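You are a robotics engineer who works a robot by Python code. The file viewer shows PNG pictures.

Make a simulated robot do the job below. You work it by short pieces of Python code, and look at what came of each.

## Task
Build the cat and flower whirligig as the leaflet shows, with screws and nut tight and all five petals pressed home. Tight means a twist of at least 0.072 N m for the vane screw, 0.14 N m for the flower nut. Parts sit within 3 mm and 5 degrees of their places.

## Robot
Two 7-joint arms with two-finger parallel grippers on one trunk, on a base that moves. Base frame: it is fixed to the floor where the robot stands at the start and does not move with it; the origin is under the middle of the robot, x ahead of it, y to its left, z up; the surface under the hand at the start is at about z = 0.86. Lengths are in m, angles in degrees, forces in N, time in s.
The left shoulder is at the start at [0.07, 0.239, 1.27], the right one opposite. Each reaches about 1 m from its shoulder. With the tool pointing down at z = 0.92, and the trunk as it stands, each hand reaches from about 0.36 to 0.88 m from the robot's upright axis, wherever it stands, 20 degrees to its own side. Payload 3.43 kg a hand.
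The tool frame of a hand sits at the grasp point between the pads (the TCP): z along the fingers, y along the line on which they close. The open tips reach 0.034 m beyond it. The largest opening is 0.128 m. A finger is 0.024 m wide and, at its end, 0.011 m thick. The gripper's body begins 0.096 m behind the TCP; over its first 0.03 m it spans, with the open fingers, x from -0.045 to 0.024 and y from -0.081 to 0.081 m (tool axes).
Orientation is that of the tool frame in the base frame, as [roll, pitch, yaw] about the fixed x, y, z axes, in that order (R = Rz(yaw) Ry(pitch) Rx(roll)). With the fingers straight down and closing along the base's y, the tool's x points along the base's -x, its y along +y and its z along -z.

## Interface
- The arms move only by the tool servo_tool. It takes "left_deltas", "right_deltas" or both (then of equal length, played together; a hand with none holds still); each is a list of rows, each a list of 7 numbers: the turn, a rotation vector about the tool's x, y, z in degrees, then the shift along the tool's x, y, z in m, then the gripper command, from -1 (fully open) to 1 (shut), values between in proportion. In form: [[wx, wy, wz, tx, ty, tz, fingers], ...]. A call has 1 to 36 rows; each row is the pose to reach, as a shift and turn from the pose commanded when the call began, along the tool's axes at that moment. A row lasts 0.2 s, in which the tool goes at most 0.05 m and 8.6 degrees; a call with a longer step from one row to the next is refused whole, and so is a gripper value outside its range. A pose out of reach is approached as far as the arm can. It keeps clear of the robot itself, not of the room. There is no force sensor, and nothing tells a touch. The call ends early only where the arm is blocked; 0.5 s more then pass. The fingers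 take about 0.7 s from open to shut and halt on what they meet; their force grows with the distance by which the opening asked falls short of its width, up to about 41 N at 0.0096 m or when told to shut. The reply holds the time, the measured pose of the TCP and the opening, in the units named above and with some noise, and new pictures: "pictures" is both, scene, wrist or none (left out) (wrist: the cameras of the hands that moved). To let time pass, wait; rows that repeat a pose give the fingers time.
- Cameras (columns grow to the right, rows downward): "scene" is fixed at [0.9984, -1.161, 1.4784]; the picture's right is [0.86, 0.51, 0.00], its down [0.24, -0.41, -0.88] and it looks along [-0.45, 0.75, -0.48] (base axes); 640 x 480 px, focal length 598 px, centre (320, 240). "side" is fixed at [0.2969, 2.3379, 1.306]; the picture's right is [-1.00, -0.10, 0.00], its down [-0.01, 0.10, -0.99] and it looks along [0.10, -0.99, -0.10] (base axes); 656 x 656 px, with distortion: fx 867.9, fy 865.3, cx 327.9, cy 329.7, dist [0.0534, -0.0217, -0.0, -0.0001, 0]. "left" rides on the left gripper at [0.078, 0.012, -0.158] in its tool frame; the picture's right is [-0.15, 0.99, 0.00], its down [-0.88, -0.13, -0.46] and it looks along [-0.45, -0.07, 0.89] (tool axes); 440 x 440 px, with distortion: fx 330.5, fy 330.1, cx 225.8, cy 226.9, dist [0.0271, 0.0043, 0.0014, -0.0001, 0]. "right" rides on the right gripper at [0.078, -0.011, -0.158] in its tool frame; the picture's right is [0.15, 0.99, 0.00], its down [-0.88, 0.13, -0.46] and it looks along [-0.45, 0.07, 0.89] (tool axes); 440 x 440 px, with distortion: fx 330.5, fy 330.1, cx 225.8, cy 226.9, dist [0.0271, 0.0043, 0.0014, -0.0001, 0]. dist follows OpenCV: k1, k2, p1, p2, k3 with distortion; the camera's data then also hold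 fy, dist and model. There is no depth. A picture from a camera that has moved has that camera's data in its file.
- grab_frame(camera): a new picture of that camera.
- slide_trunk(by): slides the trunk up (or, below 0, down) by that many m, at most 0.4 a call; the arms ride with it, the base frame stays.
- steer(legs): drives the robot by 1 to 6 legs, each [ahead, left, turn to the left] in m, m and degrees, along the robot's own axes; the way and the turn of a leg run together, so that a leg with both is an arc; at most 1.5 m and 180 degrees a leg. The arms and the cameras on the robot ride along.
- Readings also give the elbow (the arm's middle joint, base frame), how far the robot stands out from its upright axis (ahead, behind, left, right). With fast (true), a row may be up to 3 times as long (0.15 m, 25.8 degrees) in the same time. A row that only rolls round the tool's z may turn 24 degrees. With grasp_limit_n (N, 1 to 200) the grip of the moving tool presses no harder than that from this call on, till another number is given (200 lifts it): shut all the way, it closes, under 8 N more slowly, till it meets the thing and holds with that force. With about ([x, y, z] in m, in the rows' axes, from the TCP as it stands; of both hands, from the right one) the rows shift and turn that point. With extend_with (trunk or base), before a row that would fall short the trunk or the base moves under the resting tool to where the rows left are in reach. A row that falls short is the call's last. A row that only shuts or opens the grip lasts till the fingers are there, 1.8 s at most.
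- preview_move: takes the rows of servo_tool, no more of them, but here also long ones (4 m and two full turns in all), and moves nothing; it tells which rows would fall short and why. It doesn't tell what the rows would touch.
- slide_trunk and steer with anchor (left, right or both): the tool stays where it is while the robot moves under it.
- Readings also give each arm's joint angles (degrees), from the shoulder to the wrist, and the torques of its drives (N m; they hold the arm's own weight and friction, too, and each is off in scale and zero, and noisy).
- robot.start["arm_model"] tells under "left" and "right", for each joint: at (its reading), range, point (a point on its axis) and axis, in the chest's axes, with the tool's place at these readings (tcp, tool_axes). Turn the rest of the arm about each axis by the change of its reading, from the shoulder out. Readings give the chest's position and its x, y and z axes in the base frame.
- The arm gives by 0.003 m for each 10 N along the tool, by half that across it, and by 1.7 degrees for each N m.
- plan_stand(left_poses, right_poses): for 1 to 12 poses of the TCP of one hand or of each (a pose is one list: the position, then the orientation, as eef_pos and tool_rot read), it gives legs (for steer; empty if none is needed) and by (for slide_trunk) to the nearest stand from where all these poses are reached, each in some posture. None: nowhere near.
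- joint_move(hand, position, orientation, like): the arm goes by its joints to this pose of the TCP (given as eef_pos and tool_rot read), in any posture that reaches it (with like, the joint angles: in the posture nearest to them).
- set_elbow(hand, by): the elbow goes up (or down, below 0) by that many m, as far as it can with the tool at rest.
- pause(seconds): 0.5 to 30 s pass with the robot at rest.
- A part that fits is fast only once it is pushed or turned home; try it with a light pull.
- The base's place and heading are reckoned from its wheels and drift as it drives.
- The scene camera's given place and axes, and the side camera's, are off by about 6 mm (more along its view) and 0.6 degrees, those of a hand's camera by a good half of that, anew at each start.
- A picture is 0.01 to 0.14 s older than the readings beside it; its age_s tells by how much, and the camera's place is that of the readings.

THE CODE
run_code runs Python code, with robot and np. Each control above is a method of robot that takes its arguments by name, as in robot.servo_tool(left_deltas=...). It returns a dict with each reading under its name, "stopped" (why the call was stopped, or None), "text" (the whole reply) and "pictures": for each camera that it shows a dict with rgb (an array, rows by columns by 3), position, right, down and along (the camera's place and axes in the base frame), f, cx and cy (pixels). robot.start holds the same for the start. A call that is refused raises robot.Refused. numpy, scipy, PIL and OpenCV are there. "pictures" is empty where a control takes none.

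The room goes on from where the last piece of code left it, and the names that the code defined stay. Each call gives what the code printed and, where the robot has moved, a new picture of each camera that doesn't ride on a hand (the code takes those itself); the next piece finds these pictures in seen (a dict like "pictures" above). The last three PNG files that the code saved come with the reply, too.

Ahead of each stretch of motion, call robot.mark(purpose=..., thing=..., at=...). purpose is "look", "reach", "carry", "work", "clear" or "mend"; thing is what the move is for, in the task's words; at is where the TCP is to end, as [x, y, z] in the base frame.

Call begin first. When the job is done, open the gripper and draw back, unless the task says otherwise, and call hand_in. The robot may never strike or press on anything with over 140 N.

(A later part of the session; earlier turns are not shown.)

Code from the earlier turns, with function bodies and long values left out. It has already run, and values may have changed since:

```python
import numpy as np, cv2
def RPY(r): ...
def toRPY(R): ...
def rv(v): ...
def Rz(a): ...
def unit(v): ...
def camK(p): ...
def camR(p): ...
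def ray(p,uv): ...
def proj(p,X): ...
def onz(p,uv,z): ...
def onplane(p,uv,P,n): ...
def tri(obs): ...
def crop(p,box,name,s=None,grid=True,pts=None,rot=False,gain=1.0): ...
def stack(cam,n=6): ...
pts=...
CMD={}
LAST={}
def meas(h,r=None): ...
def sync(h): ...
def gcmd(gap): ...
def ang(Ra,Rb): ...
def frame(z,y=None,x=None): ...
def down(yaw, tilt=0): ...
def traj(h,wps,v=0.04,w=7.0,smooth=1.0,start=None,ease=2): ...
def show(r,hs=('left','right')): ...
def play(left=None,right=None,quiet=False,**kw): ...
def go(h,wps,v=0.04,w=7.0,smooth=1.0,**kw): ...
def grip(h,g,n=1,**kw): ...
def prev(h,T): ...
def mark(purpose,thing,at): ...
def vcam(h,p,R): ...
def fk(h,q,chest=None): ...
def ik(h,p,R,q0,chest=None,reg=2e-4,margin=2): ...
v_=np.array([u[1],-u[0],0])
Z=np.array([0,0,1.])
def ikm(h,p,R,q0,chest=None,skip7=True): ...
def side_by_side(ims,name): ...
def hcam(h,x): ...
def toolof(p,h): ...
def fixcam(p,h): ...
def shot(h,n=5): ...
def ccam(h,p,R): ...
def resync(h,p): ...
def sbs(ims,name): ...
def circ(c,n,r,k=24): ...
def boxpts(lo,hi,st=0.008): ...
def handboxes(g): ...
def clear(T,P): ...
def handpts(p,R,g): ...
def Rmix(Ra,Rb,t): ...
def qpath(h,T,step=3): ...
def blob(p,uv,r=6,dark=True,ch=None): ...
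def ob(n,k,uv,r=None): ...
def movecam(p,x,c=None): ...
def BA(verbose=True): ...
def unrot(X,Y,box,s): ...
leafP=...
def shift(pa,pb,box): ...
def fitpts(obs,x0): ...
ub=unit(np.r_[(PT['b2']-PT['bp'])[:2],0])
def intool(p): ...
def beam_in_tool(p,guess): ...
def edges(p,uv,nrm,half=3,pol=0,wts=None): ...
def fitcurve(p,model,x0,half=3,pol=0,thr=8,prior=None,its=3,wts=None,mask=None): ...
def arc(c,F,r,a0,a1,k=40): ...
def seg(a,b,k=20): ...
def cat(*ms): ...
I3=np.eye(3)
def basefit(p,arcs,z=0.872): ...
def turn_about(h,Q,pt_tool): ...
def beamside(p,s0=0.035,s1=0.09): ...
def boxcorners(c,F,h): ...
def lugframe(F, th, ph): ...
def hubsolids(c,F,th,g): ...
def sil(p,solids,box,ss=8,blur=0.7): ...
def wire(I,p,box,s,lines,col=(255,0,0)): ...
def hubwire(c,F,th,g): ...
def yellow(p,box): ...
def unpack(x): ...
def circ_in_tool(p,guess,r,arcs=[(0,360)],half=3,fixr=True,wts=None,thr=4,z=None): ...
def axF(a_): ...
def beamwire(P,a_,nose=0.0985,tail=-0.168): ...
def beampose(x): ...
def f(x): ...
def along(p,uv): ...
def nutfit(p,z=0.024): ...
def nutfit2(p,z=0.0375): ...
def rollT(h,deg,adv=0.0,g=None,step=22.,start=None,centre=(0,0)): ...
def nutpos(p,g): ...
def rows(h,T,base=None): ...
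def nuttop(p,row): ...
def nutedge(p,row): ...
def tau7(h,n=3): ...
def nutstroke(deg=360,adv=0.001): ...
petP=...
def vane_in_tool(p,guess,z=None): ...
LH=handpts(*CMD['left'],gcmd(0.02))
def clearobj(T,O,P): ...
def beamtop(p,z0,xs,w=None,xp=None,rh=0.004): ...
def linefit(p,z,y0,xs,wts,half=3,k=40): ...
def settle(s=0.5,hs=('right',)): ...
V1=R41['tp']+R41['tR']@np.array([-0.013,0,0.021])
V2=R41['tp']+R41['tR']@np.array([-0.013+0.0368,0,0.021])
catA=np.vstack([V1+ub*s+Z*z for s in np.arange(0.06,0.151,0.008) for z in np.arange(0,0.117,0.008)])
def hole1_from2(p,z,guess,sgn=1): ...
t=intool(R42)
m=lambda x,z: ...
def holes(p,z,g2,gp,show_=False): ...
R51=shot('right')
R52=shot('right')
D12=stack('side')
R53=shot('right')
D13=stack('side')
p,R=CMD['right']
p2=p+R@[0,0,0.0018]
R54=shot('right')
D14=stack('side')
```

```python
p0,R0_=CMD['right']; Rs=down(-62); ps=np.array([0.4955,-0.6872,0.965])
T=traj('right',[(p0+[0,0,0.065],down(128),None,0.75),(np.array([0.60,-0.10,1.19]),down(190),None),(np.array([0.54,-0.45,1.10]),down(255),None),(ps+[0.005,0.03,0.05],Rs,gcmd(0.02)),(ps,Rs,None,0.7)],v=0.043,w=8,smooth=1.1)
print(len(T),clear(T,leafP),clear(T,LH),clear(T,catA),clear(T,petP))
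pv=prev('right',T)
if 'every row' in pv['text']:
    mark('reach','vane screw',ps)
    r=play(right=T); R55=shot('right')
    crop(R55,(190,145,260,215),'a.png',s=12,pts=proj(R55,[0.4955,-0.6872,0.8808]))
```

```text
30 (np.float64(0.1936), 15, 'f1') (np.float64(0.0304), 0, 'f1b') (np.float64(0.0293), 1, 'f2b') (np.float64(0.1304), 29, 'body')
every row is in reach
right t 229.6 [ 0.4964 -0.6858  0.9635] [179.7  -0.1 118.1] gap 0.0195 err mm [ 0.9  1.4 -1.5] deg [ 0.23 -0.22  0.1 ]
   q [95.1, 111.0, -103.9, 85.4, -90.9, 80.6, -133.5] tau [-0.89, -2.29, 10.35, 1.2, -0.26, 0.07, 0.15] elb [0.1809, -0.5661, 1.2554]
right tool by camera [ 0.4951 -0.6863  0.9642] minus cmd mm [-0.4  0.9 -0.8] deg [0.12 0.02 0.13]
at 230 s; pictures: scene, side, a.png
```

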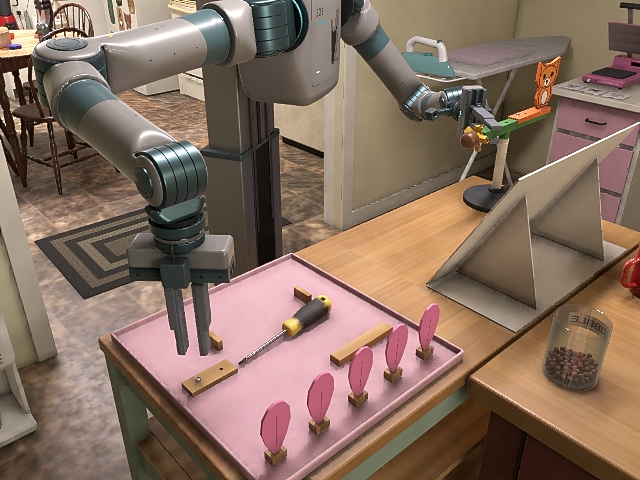

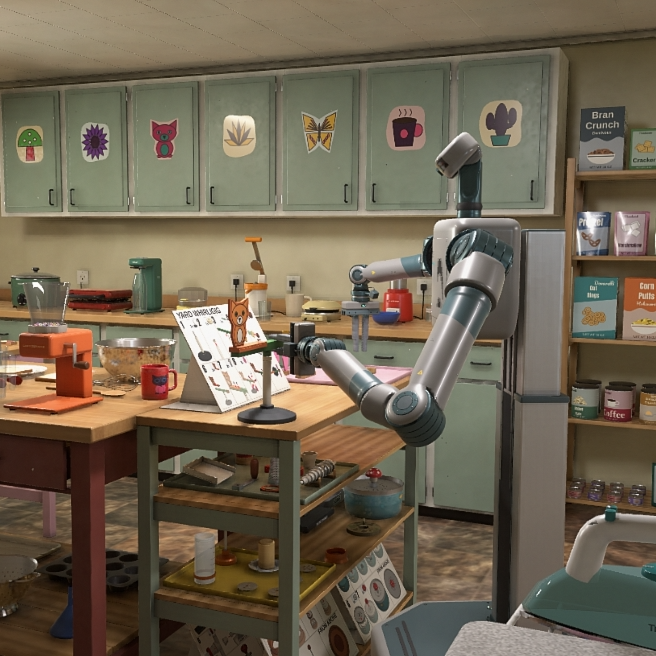

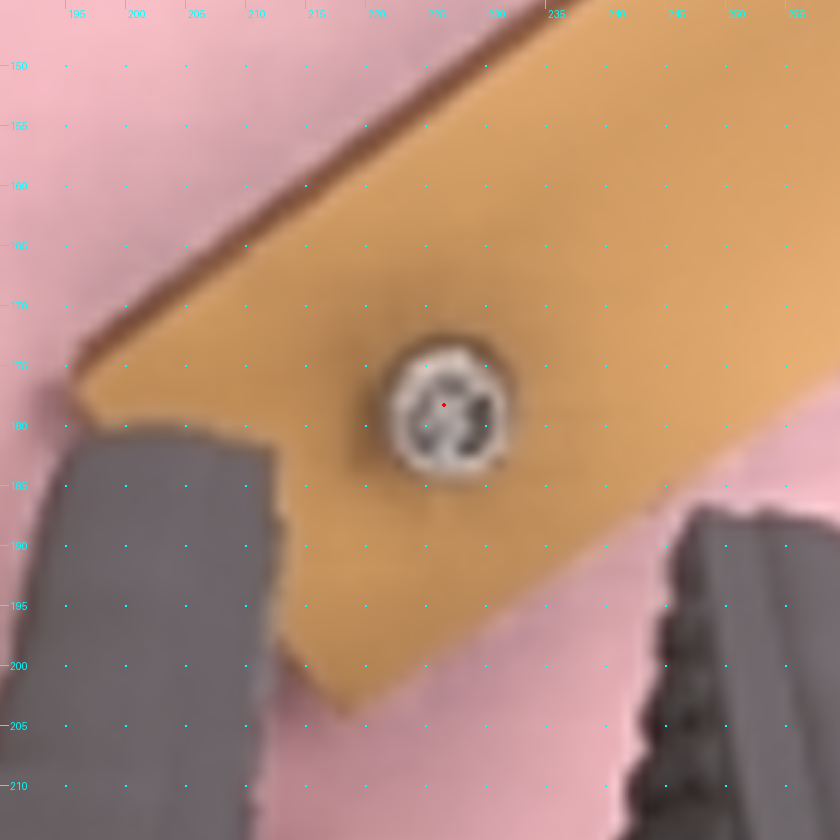

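```python
hd=onz(R55,(227.0,179.4),0.8808); print(hd)
ps=hd+np.r_[(CMD['right'][0]-R55['tp'])[:2],0]; ps[2]=0.9122
mark('reach','vane screw',ps)
r=go('right',[(ps,None,gcmd(0.016))],v=0.018,smooth=0.6)
R56=shot('right')
crop(R56,(200,175,255,230),'a.png',s=14,pts=proj(intool(R56),circ([0,0,0.0305],Z,0.004)))
```

```text
[ 0.4963 -0.6877  0.8808]
right t 231.2 [ 0.4972 -0.6884  0.9111] [179.9  -0.3 118. ] gap 0.0165 err mm [ 0.5  0.2 -1.1] deg [ 0.31  0.05 -0.  ]
   q [93.7, 109.0, -111.1, 82.9, -88.7, 72.3, -134.3] tau [-0.54, -1.73, 9.29, 0.15, -0.19, -0.11, 0.13] elb [0.1939, -0.568, 1.2486]
right tool by camera [ 0.4966 -0.6889  0.9111] minus cmd mm [-0.1 -0.3 -1.1] deg [0.29 0.13 0.1 ]
at 231 s; pictures: scene, side, a.png
```

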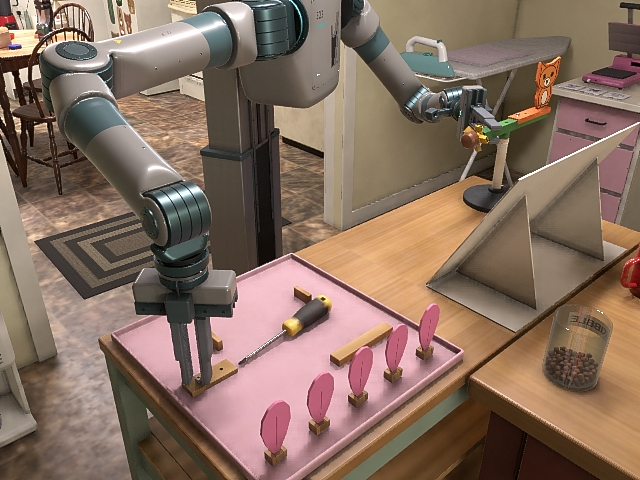

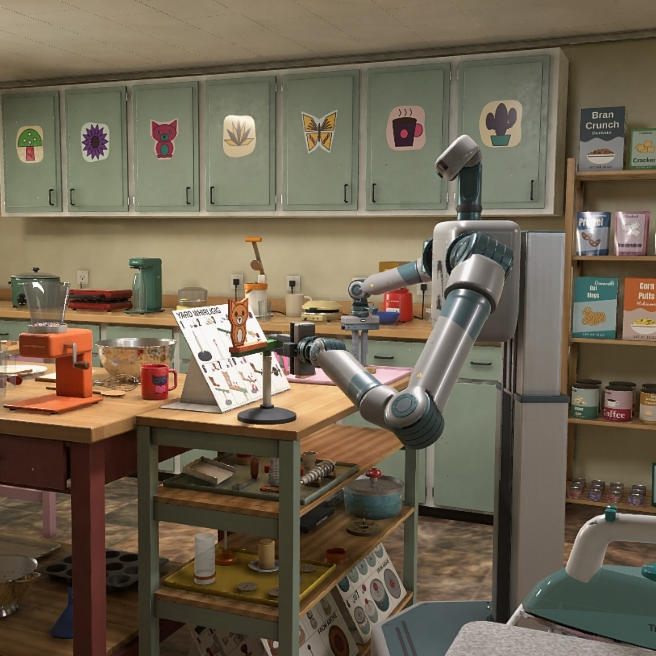

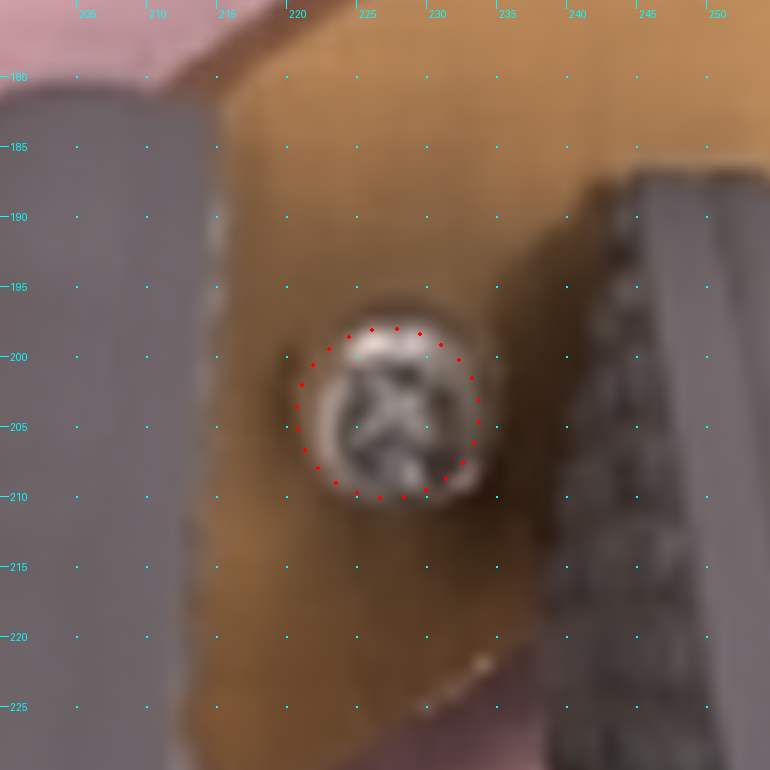

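```python
r=grip('right',1,grasp_limit_n=12)
p0=CMD['right'][0].copy()
pv2=V2+[0,0,0.045+0.010]-np.array([0.0016,0.0005,0.0015])
catA=np.vstack([V1+ub*s+Z*z+v_*w for s in np.arange(0.0605,0.151,0.006) for z in np.arange(0.045,0.117,0.006) for w in (-.003,.003)]+[V1+ub*s+Z*z for s in np.arange(0.075,0.135,0.008) for z in np.arange(0,0.045,0.008)])
T=traj('right',[(p0+[0,0,0.02],None,None,0.25),(p0+[0,0,0.09],None,None,0.8),(np.array([0.61,-0.15,1.19]),None,None),(pv2-ub*0.045+[0,0,0.075],None,None),(pv2-ub*0.006+[0,0,0.025],None,None,0.6),(pv2,None,None,0.4)],v=0.043,smooth=1.0)
Tc=[(p,R,gcmd(0.008)) for p,R,g in T]
print(len(T),clear(Tc,leafP),clear(Tc,LH),clear(Tc,catA),clear(Tc,petP))
pv=prev('right',T)
if 'every row' in pv['text'] and 0.004<r['right_finger_gap']<0.009 and clear(Tc,catA)[0]>0.003:
    mark('carry','vane screw',pv2)
    r=play(right=T); R57=shot('right'); D15=stack('side')
    sbs([crop(R57,(215,180,240,215),None,s=24,gain=2.5,pts=np.vstack([proj(intool(R57),circ([0,0,0.045],Z,0.002)),proj(intool(R57),circ([0,0,0.031],Z,0.004))])),crop(D15,(235,320,275,355),None,s=22)],'a.png')
    crop(R57,(120,100,330,300),'b.png',s=5)
```

```text
right t 232.0 [ 0.4974 -0.6883  0.9116] [-180.    -0.1  118.2] gap 0.0081 err mm [ 0.7  0.3 -0.6] deg [0.09 0.05 0.2 ]
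   q [93.6, 109.0, -111.0, 83.1, -89.0, 72.3, -134.1] tau [-0.18, -1.21, 10.01, 0.34, -0.32, -0.15, 0.17] elb [0.1948, -0.567, 1.2492]
34 (np.float64(0.1853), 15, 'f1') (np.float64(0.0408), 30, 'f2b') (np.float64(0.0008), 33, 'f1b') (np.float64(0.0998), 0, 'body')
every row is in reach
at 232 s; pictures: scene, side
```

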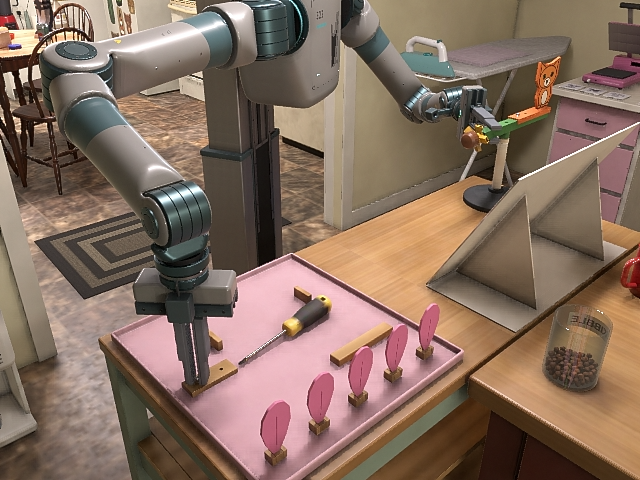

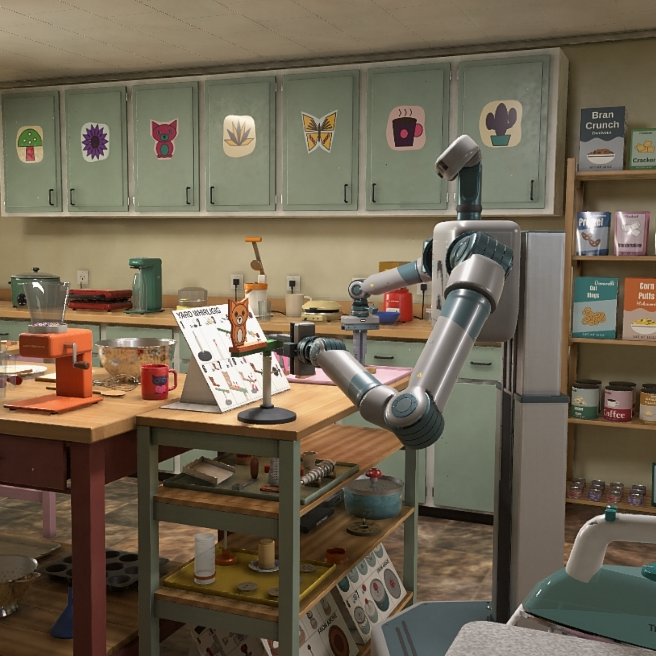

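```python
import inspect
p0,R0=CMD['right']
pv2=V2+np.array([0,0,0.055])-np.array([0.0016,0.0005,0.0015])
for yaw in (-70,-75,-80,-85,-90,-106,-125,-135,-145):
    R=down(yaw)
    T=[(pv2-np.array([0,0,dz]),R,gcmd(0.008)) for dz in (0,0.008,0.016)]
    print(yaw, clear(T,catA), clear(T,LH))
print(LAST['r']['text'])
print(catA.shape, (catA-V2)@ub if False else '')
d=(catA-V2)@ub; z=catA[:,2]-V2[2]
for zz in np.arange(0,0.12,0.01):
    m=(z>=zz)&(z<zz+.01)
    if m.any(): print(round(zz,3), d[m].min().round(4), d[m].max().round(4))
```

```text
-70 (np.float64(0.0035), 2, 'f1b') (np.float64(0.046), 0, 'f2b')
-75 (np.float64(0.0049), 0, 'f1b') (np.float64(0.0462), 2, 'f2b')
-80 (np.float64(0.0063), 2, 'f1b') (np.float64(0.0458), 2, 'f2b')
-85 (np.float64(0.0075), 2, 'f1b') (np.float64(0.0448), 0, 'f2b')
-90 (np.float64(0.0085), 2, 'f1b') (np.float64(0.0437), 0, 'f2b')
-106 (np.float64(0.0106), 2, 'f1b') (np.float64(0.0424), 0, 'f2b')
-125 (np.float64(0.0087), 0, 'f2b') (np.float64(0.0453), 0, 'f2b')
-135 (np.float64(0.0067), 2, 'f2b') (np.float64(0.0485), 0, 'f2b')
-145 (np.float64(0.004), 0, 'f2b') (np.float64(0.0524), 0, 'f2b')
t: 232.0
left_eef_pos: [0.6527, 0.1407, 1.0484]
left_tool_rot: [-90.1, 0.1, -141.6]
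left_finger_gap: 0.0194
left_joint angles: [27.6, 33.6, -50.8, 125.4, -144.1, 21.1, -80.8]
left_joint torques: [20.95, 3.39, 7.41, 6.72, 0.31, -1.24, 0.29]
left_elbow: [0.3021, 0.577, 0.9468]
right_eef_pos: [0.4974, -0.6883, 0.9116]
right_tool_rot: [-180.0, -0.1, 118.2]
right_finger_gap: 0.0081
right_joint angles: [93.6, 109.0, -111.0, 83.1, -89.0, 72.3, -134.1]
right_joint torques: [-0.18, -1.21, 10.01, 0.34, -0.32, -0.15, 0.17]
right_elbow: [0.1948, -0.567, 1.2492]
right joints allow a turn about the tool's z of: [300.0, -30.0]
trunk travel left (down, up): [-0.752, 0.188]
robot x, y, heading: [0.1192, 0.0838, 10.0]
stands out: [0.559, 0.299, 0.537, 0.878]
chest position: [0.1247, 0.0818, 1.2692]
chest axes: [[0.9851, 0.1717, -0.0018], [-0.1717, 0.9851, 0.0015], [0.0021, -0.0012, 1.0]]
(464, 3) 
0.0 0.0382 0.0942
0.01 0.0382 0.0942
0.02 0.0382 0.0942
0.03 0.0382 0.0942
0.04 0.0237 0.1137
0.05 0.0237 0.1137
0.06 0.0237 0.1137
0.07 0.0237 0.1137
0.08 0.0237 0.1137
0.09 0.0237 0.1137
0.1 0.0237 0.1137
0.11 0.0237 0.1137
at 232 s; pictures: none, as the robot has not moved
```

```python
R=down(-80)
T=traj('right',[(p0+[0,0,.02],None,None,.25),(p0+[0,0,.09],None,None,.8),(np.array([0.61,-0.15,1.19]),R,None),(pv2-ub*.045+[0,0,.075],R,None),(pv2-ub*.006+[0,0,.025],R,None,.6),(pv2,R,None,.4)],v=.043)
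print(len(T), clear(T,catA), clear(T,LH), clear(T,leafP), clear(T,petP))
ok=len(T)<=36
print(prev('right',T[:36]))
```

```text
34 (np.float64(0.0063), 33, 'f1b') (np.float64(0.0451), 28, 'f2') (np.float64(0.1893), 15, 'body') (np.float64(0.0998), 0, 'body')
every row is in reach
{'stopped': None, 'text': 'every row is in reach', 'every row is in reach': '', 'pictures': {}}
at 232 s; pictures: scene, side
```

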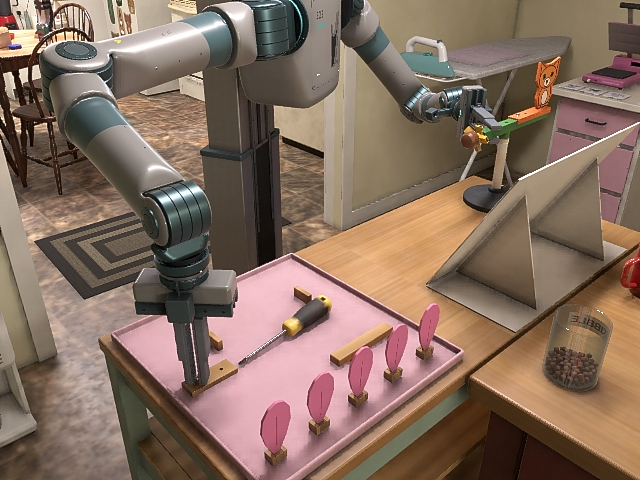

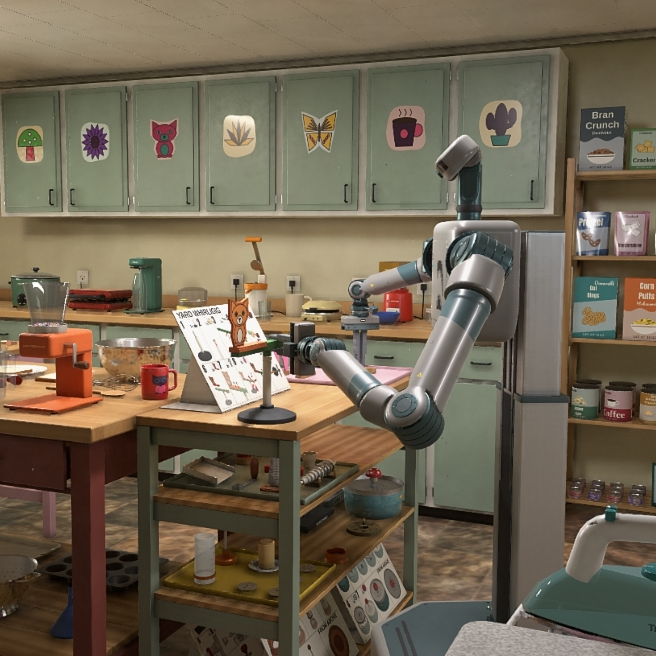

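```python
mark('carry','second vane screw',pv2)
r=play(right=T+[T[-1]]*2)
R33=shot('right')
from PIL import Image
Image.fromarray(R33['rgb']).resize((880,880),Image.LANCZOS).save('R33.png')
t=intool(R33)
print(proj(t,np.array([0,0,0.045])),proj(t,np.array([0,0,0.030])),proj(R33,V2))
```

```text
right t 240.0 [0.6981 0.2616 1.116 ] [179.9   0.  100. ] gap 0.0081 err mm [ 2.  -0.7  1.8] deg [ 0.02 -0.1  -0.  ]
   q [98.6, 5.6, -89.0, 84.0, -82.1, 92.5, -11.6] tau [27.7, 1.01, 10.28, 0.03, -0.17, 0.0, 0.07] elb [0.6511, -0.0724, 1.3343]
right tool by camera [0.6985 0.2609 1.1165] minus cmd mm [ 2.3 -1.4  2.3] deg [ 0.14 -0.27  0.18]
Traceback (most recent call last):
  File "code90", line 5, in <module>
    Image.fromarray(R33['rgb']).resize((880,880),Image.LANCZOS).save('R33.png')
    ~~~~~~~~~~~~~~~^^^^^^^^^^^^
TypeError: Cannot handle this data type: (1, 1, 3), <f4
at 240 s; pictures: scene, side
```

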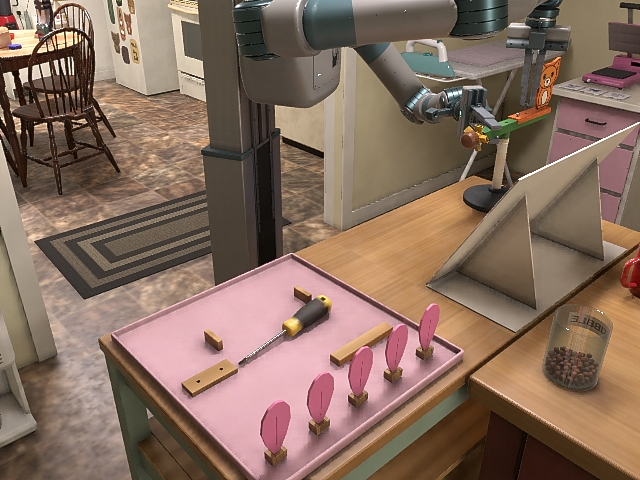

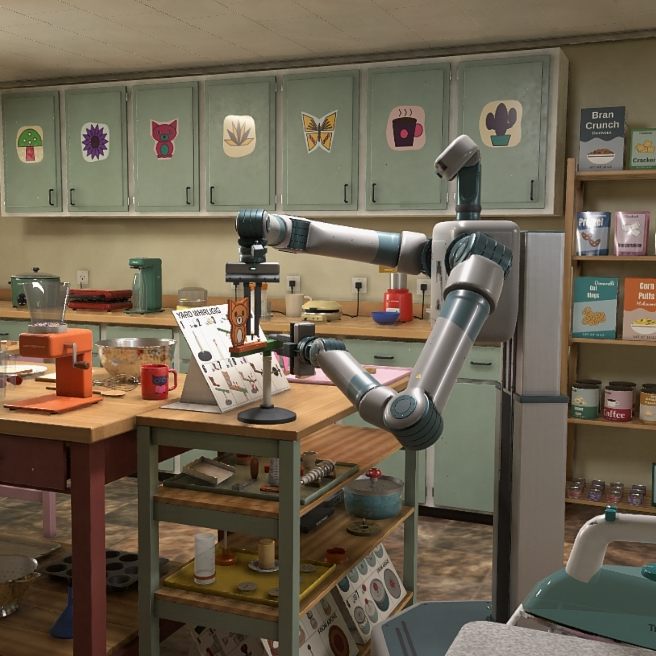

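```python
def save(p,name,s=2):
    Image.fromarray(np.clip(p['rgb'],0,255).astype(np.uint8)).resize((440*s,440*s),Image.LANCZOS).save(name)
save(R33,'R33.png')
t=intool(R33)
print(proj(t,np.array([0,0,0.045])),proj(t,np.array([0,0,0.030])),proj(R33,V2))
crop(R33,(185,165,265,245),'c1.png',s=11)
```

```text
[[227.1564 195.4436]] [[227.264  204.4428]] [[226.5523 186.7968]]
at 240 s; pictures: R33.png, c1.png
```

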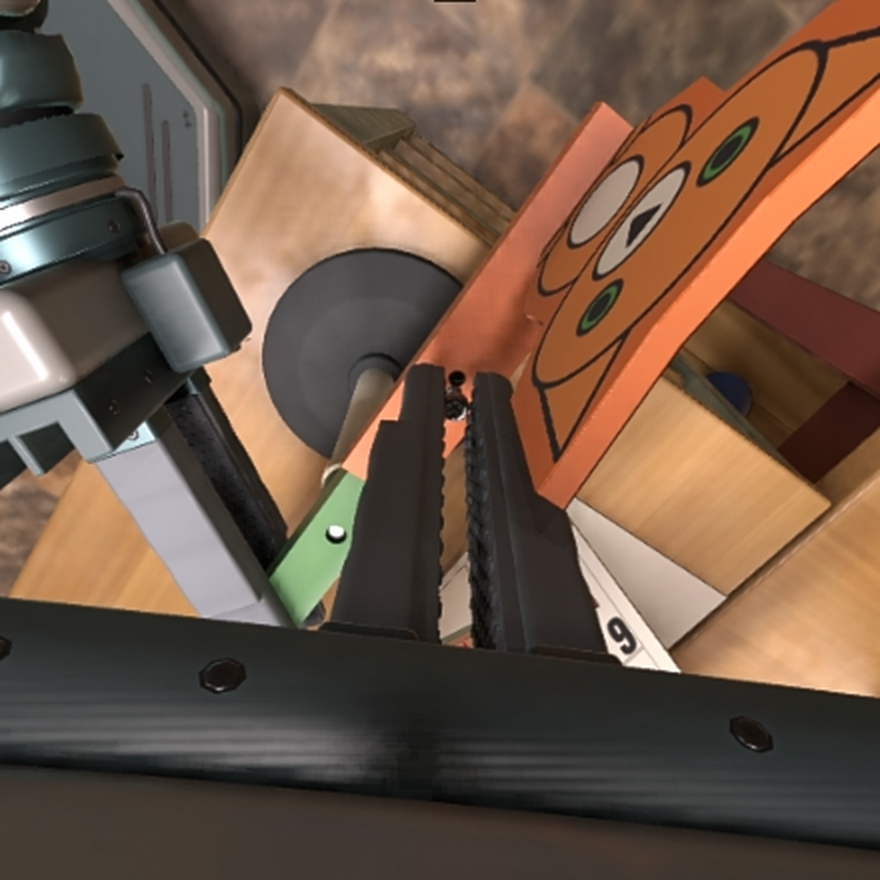

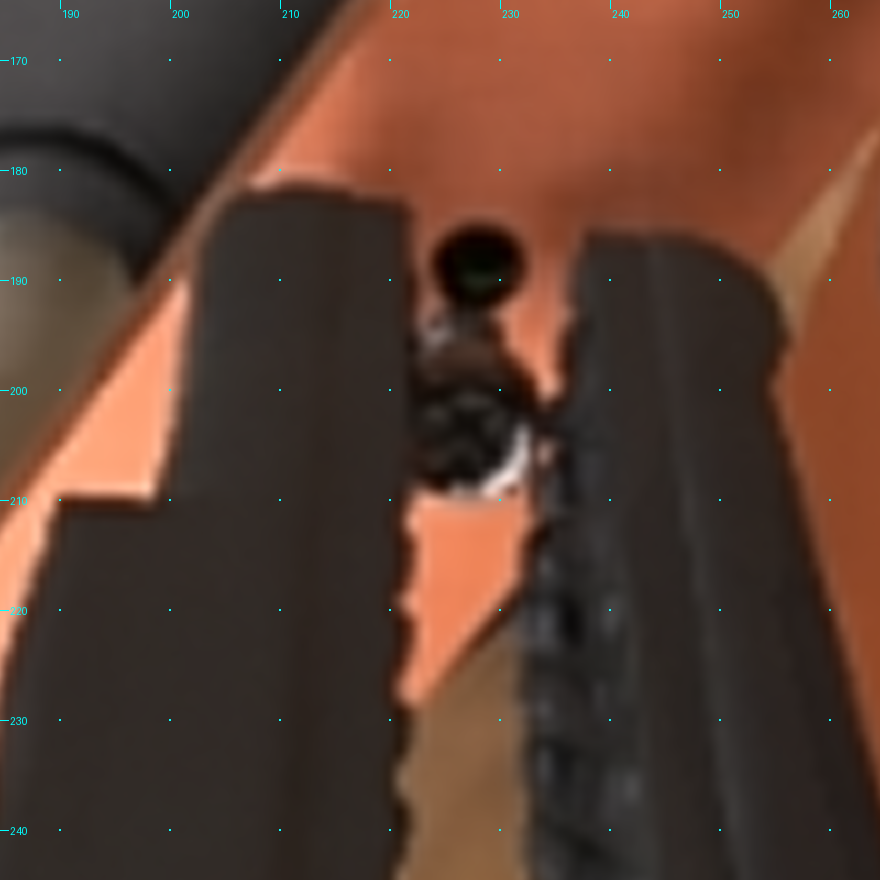

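```python
c,_=blob(R33,(228,188.7),6,ch=0); print(c)
for z in (0.0545,0.0555,0.0565): print(z, onplane(t,c,[0,0,z],Z))
print('head',onplane(t,(226.9,204.3),[0,0,0.0305],Z))
print('tip',onplane(t,(226.7,195.3),[0,0,0.045],Z))
# show predicted outline of the screw and hole
pts=np.vstack([proj(t,arc([0,0,0.0305],I3,0.004,0,360,24)),proj(t,arc([0,0,0.045],I3,0.002,0,360,12))])
crop(R33,(210,178,245,213),'c1.png',s=24,pts=pts,gain=2.0)
```

```text
[227.6214 189.6668]
0.0545 [0.0005 0.0003 0.0545]
0.0555 [0.0001 0.0003 0.0555]
0.0565 [-0.0002  0.0004  0.0565]
head [-0.0001 -0.0002  0.0305]
tip [ 0.0001 -0.0003  0.045 ]
Traceback (most recent call last):
  File "code92", line 6, in <module>
    pts=np.vstack([proj(t,arc([0,0,0.0305],I3,0.004,0,360,24)),proj(t,arc([0,0,0.045],I3,0.002,0,360,12))])
                   ~~~~^^^^^^^^^^^^^^^^^^^^^^^^^^^^^^^^^^^^^^^
cv2.error: OpenCV(4.12.0) /io/opencv/modules/calib3d/src/calibration_base.cpp:1490: error: (-215:Assertion failed) npoints >= 0 && (depth == CV_32F || depth == CV_64F) in function 'projectPoints'
at 240 s; pictures: none, as the robot has not moved
```

```python
H=onplane(t,(228.0,188.7),[0,0,0.0553],Z); off=(H-np.array([0.0001,-0.0002,0]))*[1,1,0]; print(off)
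pc,Rc=CMD['right']
p1=pc+Rc@off-np.array([0,0,0.0115])
mark('carry','second vane screw',p1)
T=[(pc+Rc@off*min(1,(i+1)/2)-np.array([0,0,dz]),Rc,1) for i,dz in enumerate((0.003,0.006,0.008,0.0095,0.0107,0.0115,0.0115,0.0115))]
r=play(right=T)
R34=shot('right'); t=intool(R34)
crop(R34,(205,175,250,220),'c1.png',s=19,gain=1.8)
```

```text
[0.0008 0.0007 0.    ]
right t 241.7 [0.6987 0.2627 1.104 ] [179.9   0.  100.1] gap 0.0081 err mm [ 2.  -0.5  1.3] deg [ 0.02 -0.1   0.1 ]
   q [97.7, 5.4, -89.6, 84.0, -82.9, 91.8, -11.5] tau [27.51, 0.79, 9.94, -0.66, -0.38, -0.1, -0.1] elb [0.6508, -0.0716, 1.3259]
right tool by camera [0.6988 0.2625 1.1041] minus cmd mm [ 2.1 -0.8  1.4] deg [-0.01 -0.23  0.2 ]
at 242 s; pictures: scene, side, c1.png
```

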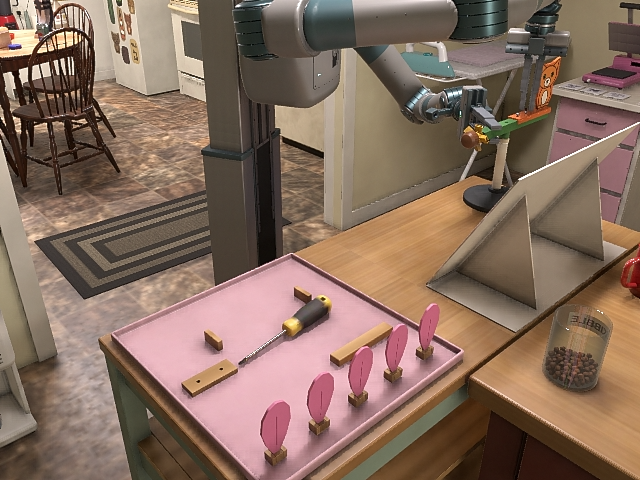

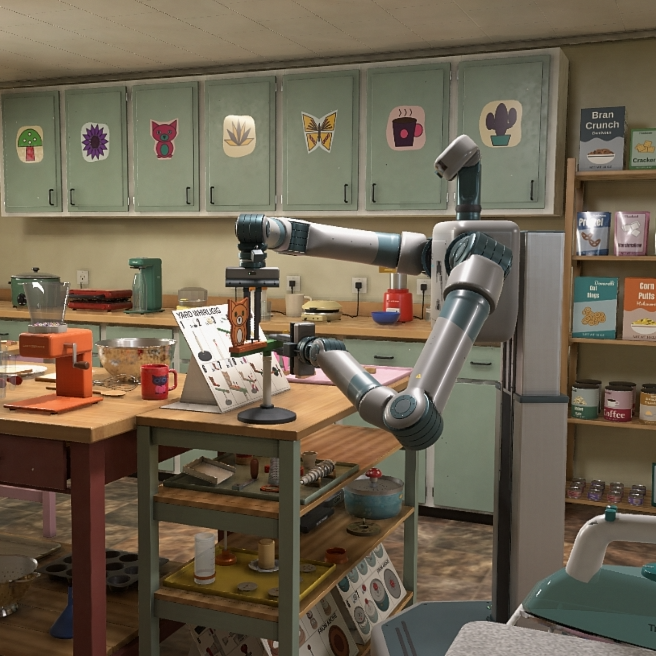

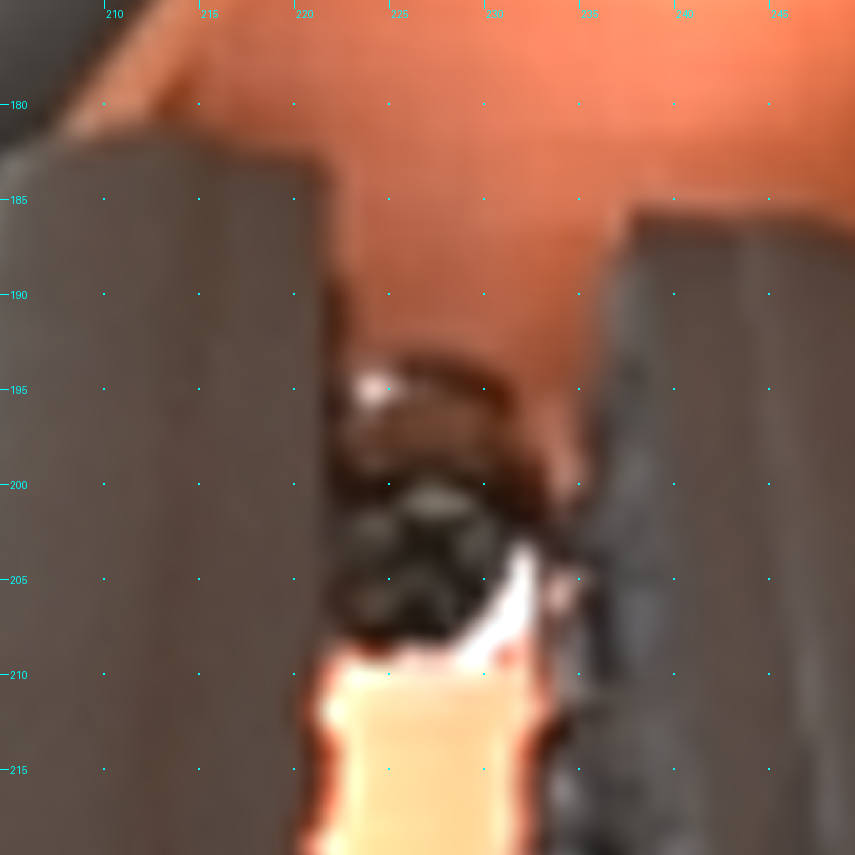

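```python
pc,Rc=CMD['right']
mark('work','second vane screw',pc-[0,0,0.005])
T=[(pc-np.array([0,0,dz]),Rc@Rz(a),1) for dz,a in ((0.001,0),(0.002,1),(0.003,3),(0.004,7),(0.0047,12),(0.005,16),(0.005,16),(0.005,16))]
r=play(right=T)
R35=shot('right'); t=intool(R35)
crop(R35,(205,175,250,220),'c1.png',s=19,gain=1.8)
```

```text
right t 243.3 [0.6994 0.2634 1.0997] [179.8  -0.1  84.1] gap 0.0081 err mm [2.7 0.2 2. ] deg [ 0.08 -0.21  0.1 ]
   q [97.7, 5.4, -90.3, 84.1, -82.8, 91.0, 4.6] tau [26.85, 1.88, 8.09, 0.51, 0.08, 0.51, 0.15] elb [0.654, -0.0707, 1.3272]
right tool by camera [0.6978 0.2628 1.1008] minus cmd mm [ 1.1 -0.4  3.1] deg [ 0.08 -0.16  0.18]
at 243 s; pictures: scene, side, c1.png
```

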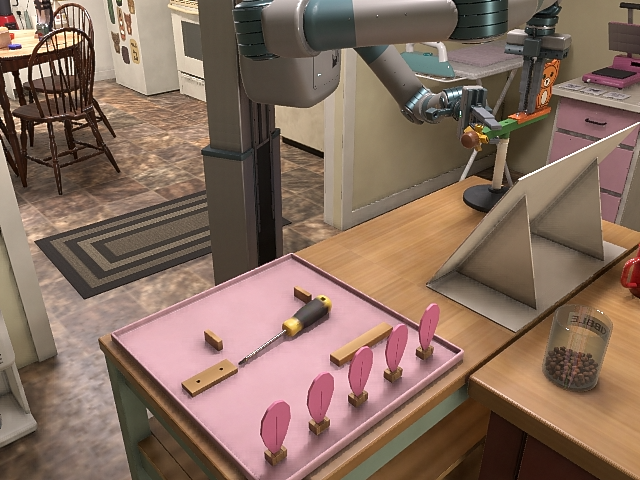

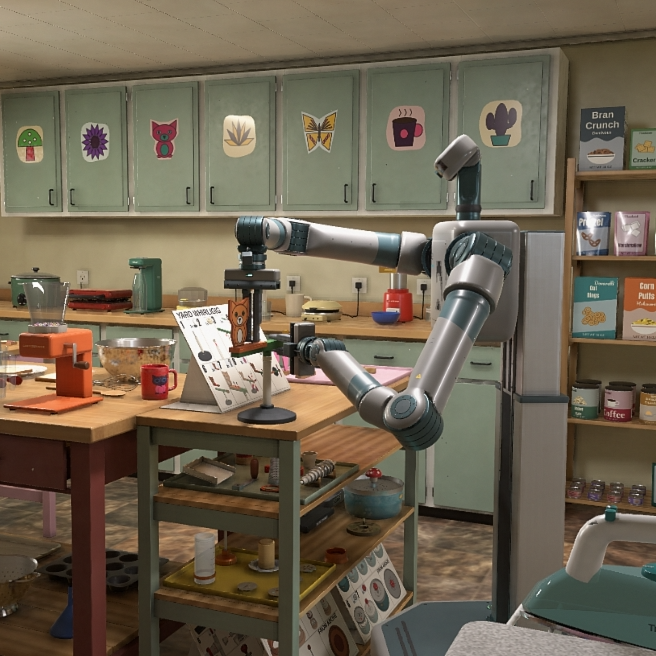

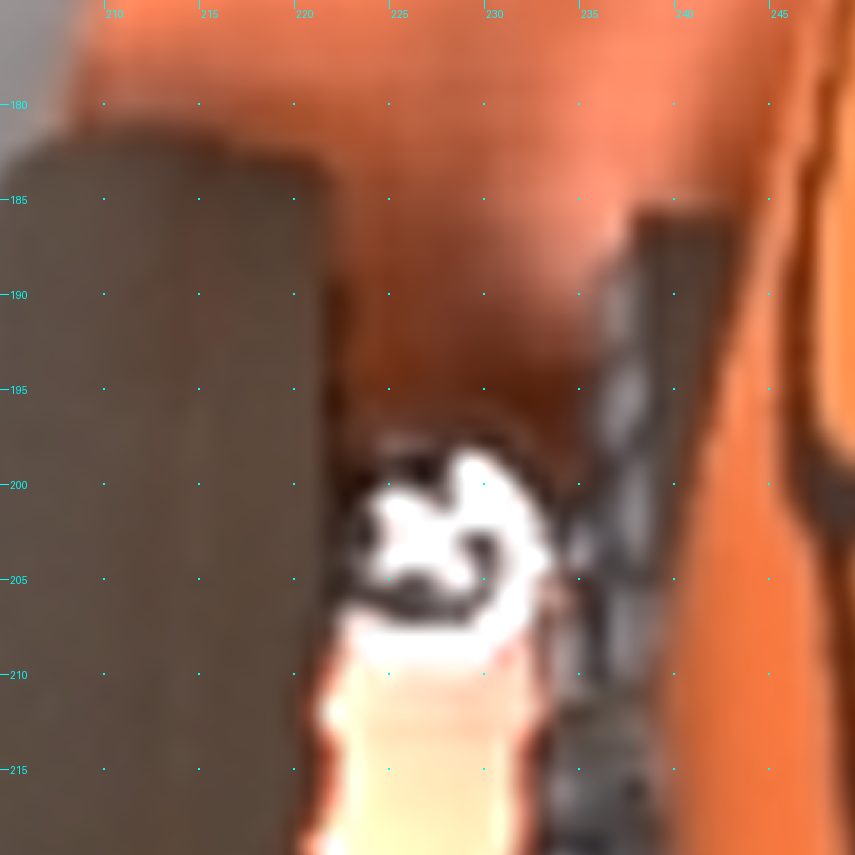

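```python
pc,Rc=CMD['right']
mark('work','second vane screw',pc-[0,0,0.0015])
T=[(pc-np.array([0,0,dz]),Rc@Rz(a),1) for dz,a in ((0.0006,1),(0.0011,4),(0.0013,10),(0.0014,17),(0.0014,24),(0.0015,31),(0.0015,37),(0.0015,41),(0.0015,41),(0.0015,41))]
print(clear(T[-1:],catA))
r=play(right=T)
R36=shot('right'); t=intool(R36)
save(R36,'R36.png')
crop(R36,(205,175,250,220),'c1.png',s=19,gain=1.5)
```

```text
(np.float64(0.0052), 0, 'f2b')
right t 245.5 [0.6993 0.2637 1.0991] [-179.7   -0.6   42.9] gap 0.0081 err mm [2.6 0.5 2.9] deg [ 0.63 -0.23 -0.1 ]
   q [98.6, 5.6, -91.7, 84.4, -81.8, 89.4, 45.7] tau [26.04, 1.85, 8.3, 0.55, 0.28, 0.6, 0.17] elb [0.6502, -0.0735, 1.3336]
right tool by camera [0.6981 0.2641 1.0988] minus cmd mm [1.4 0.9 2.6] deg [ 0.57 -0.22 -0.06]
at 245 s; pictures: scene, side, R36.png, c1.png
```

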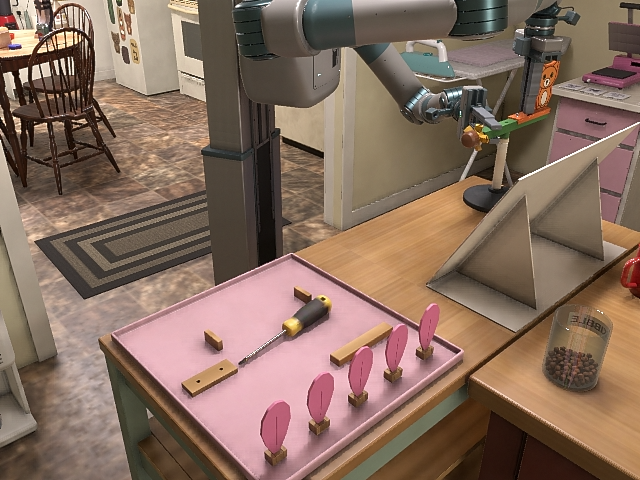

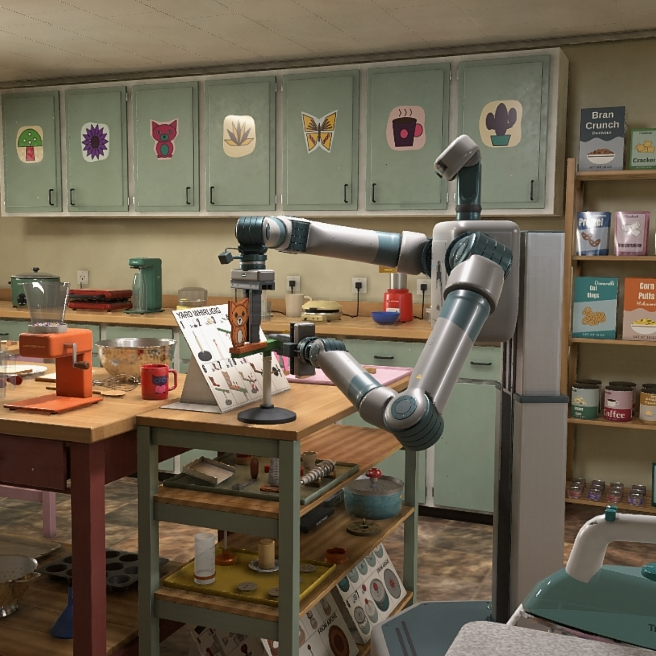

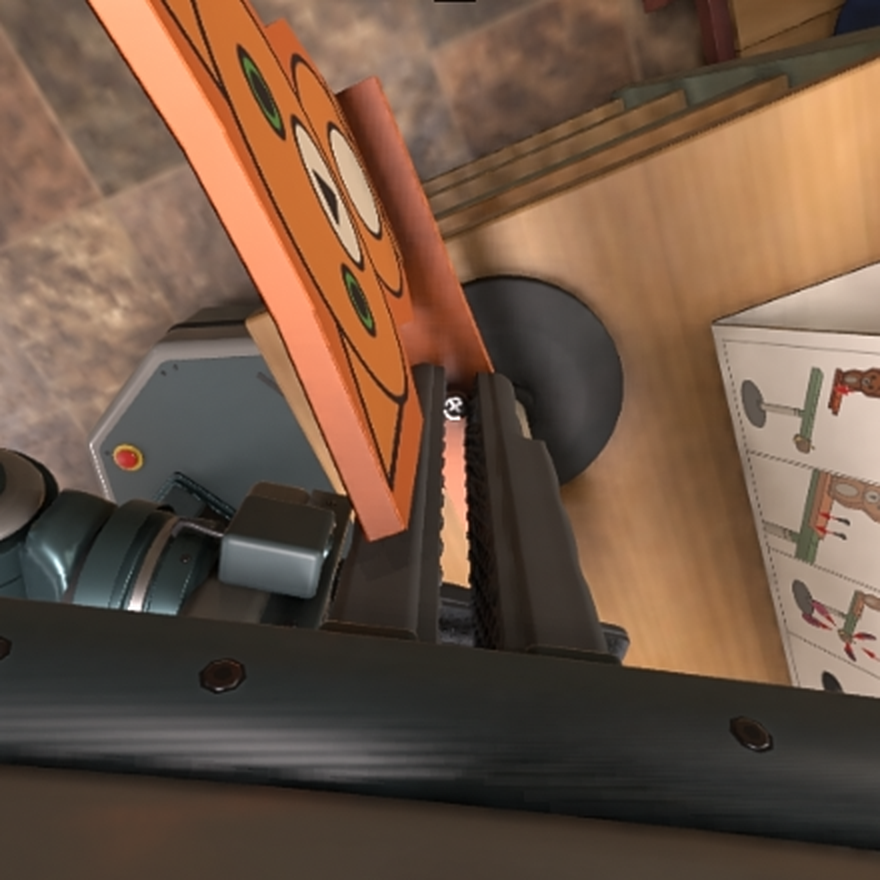

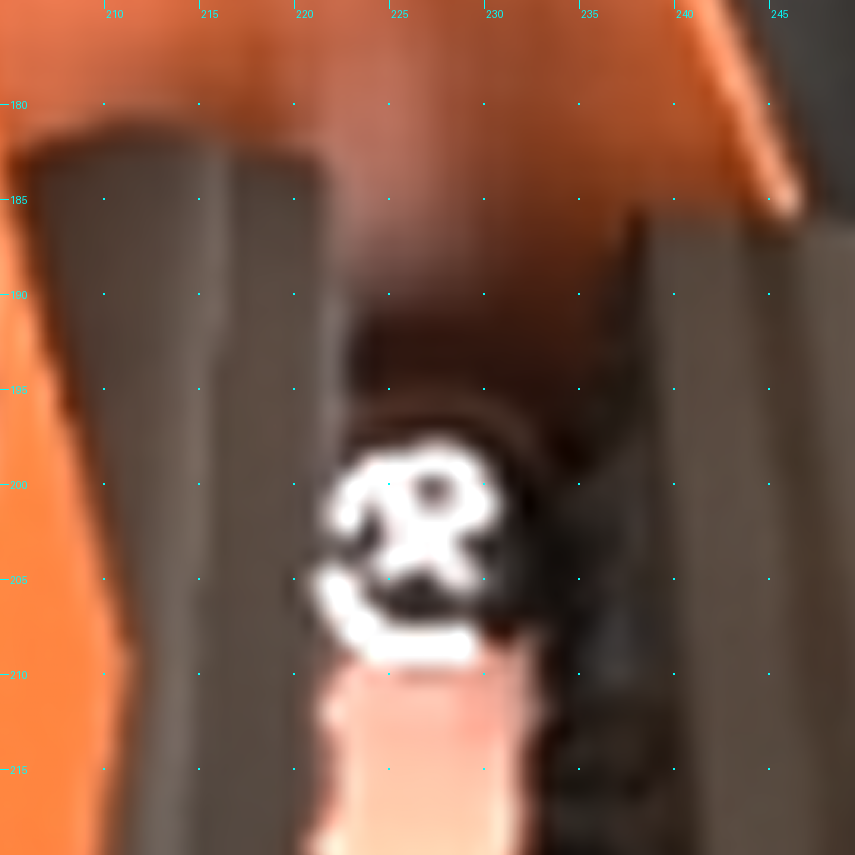

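```python
pc,Rc=CMD['right']
mark('work','second vane screw',pc+[0,0,0.0036])
T=[(pc+np.array([0,0,dz]),Rc,1) for dz in (0.001,0.002,0.003,0.0036,0.0036,0.0036)]
r=play(right=T)
R37=shot('right')
def diffshift(a,b,box):
    import cv2
    x0,y0,x1,y1=box
    A=a['rgb'][y0:y1,x0:x1].mean(2).astype(np.float32); B=b['rgb'][y0:y1,x0:x1].mean(2).astype(np.float32)
    return cv2.phaseCorrelate(A,B,cv2.createHanningWindow((x1-x0,y1-y0),cv2.CV_32F))
print(diffshift(R36,R37,(110,10,190,170)), diffshift(R36,R37,(215,192,239,216)))
crop(R37,(205,175,250,220),'c1.png',s=19,gain=1.5)
```

```text
right t 246.7 [0.6989 0.2632 1.1   ] [-179.7   -0.5   42.9] gap 0.0081 err mm [ 2.2 -0.   0.2] deg [ 0.56 -0.16 -0.1 ]
   q [98.8, 5.7, -91.6, 84.5, -81.6, 89.6, 45.7] tau [29.95, 2.09, 10.21, -0.16, 0.04, 0.68, 0.07] elb [0.6501, -0.0756, 1.33]
right tool by camera [0.6973 0.2625 1.1002] minus cmd mm [ 0.6 -0.8  0.4] deg [ 0.5  -0.23 -0.02]
((-0.2707712799670787, 1.7945350917476475), 0.8607863396406173) ((-0.1383171226252351, 0.06678684244478639), 0.9054468269977305)
at 247 s; pictures: scene, side, c1.png
```

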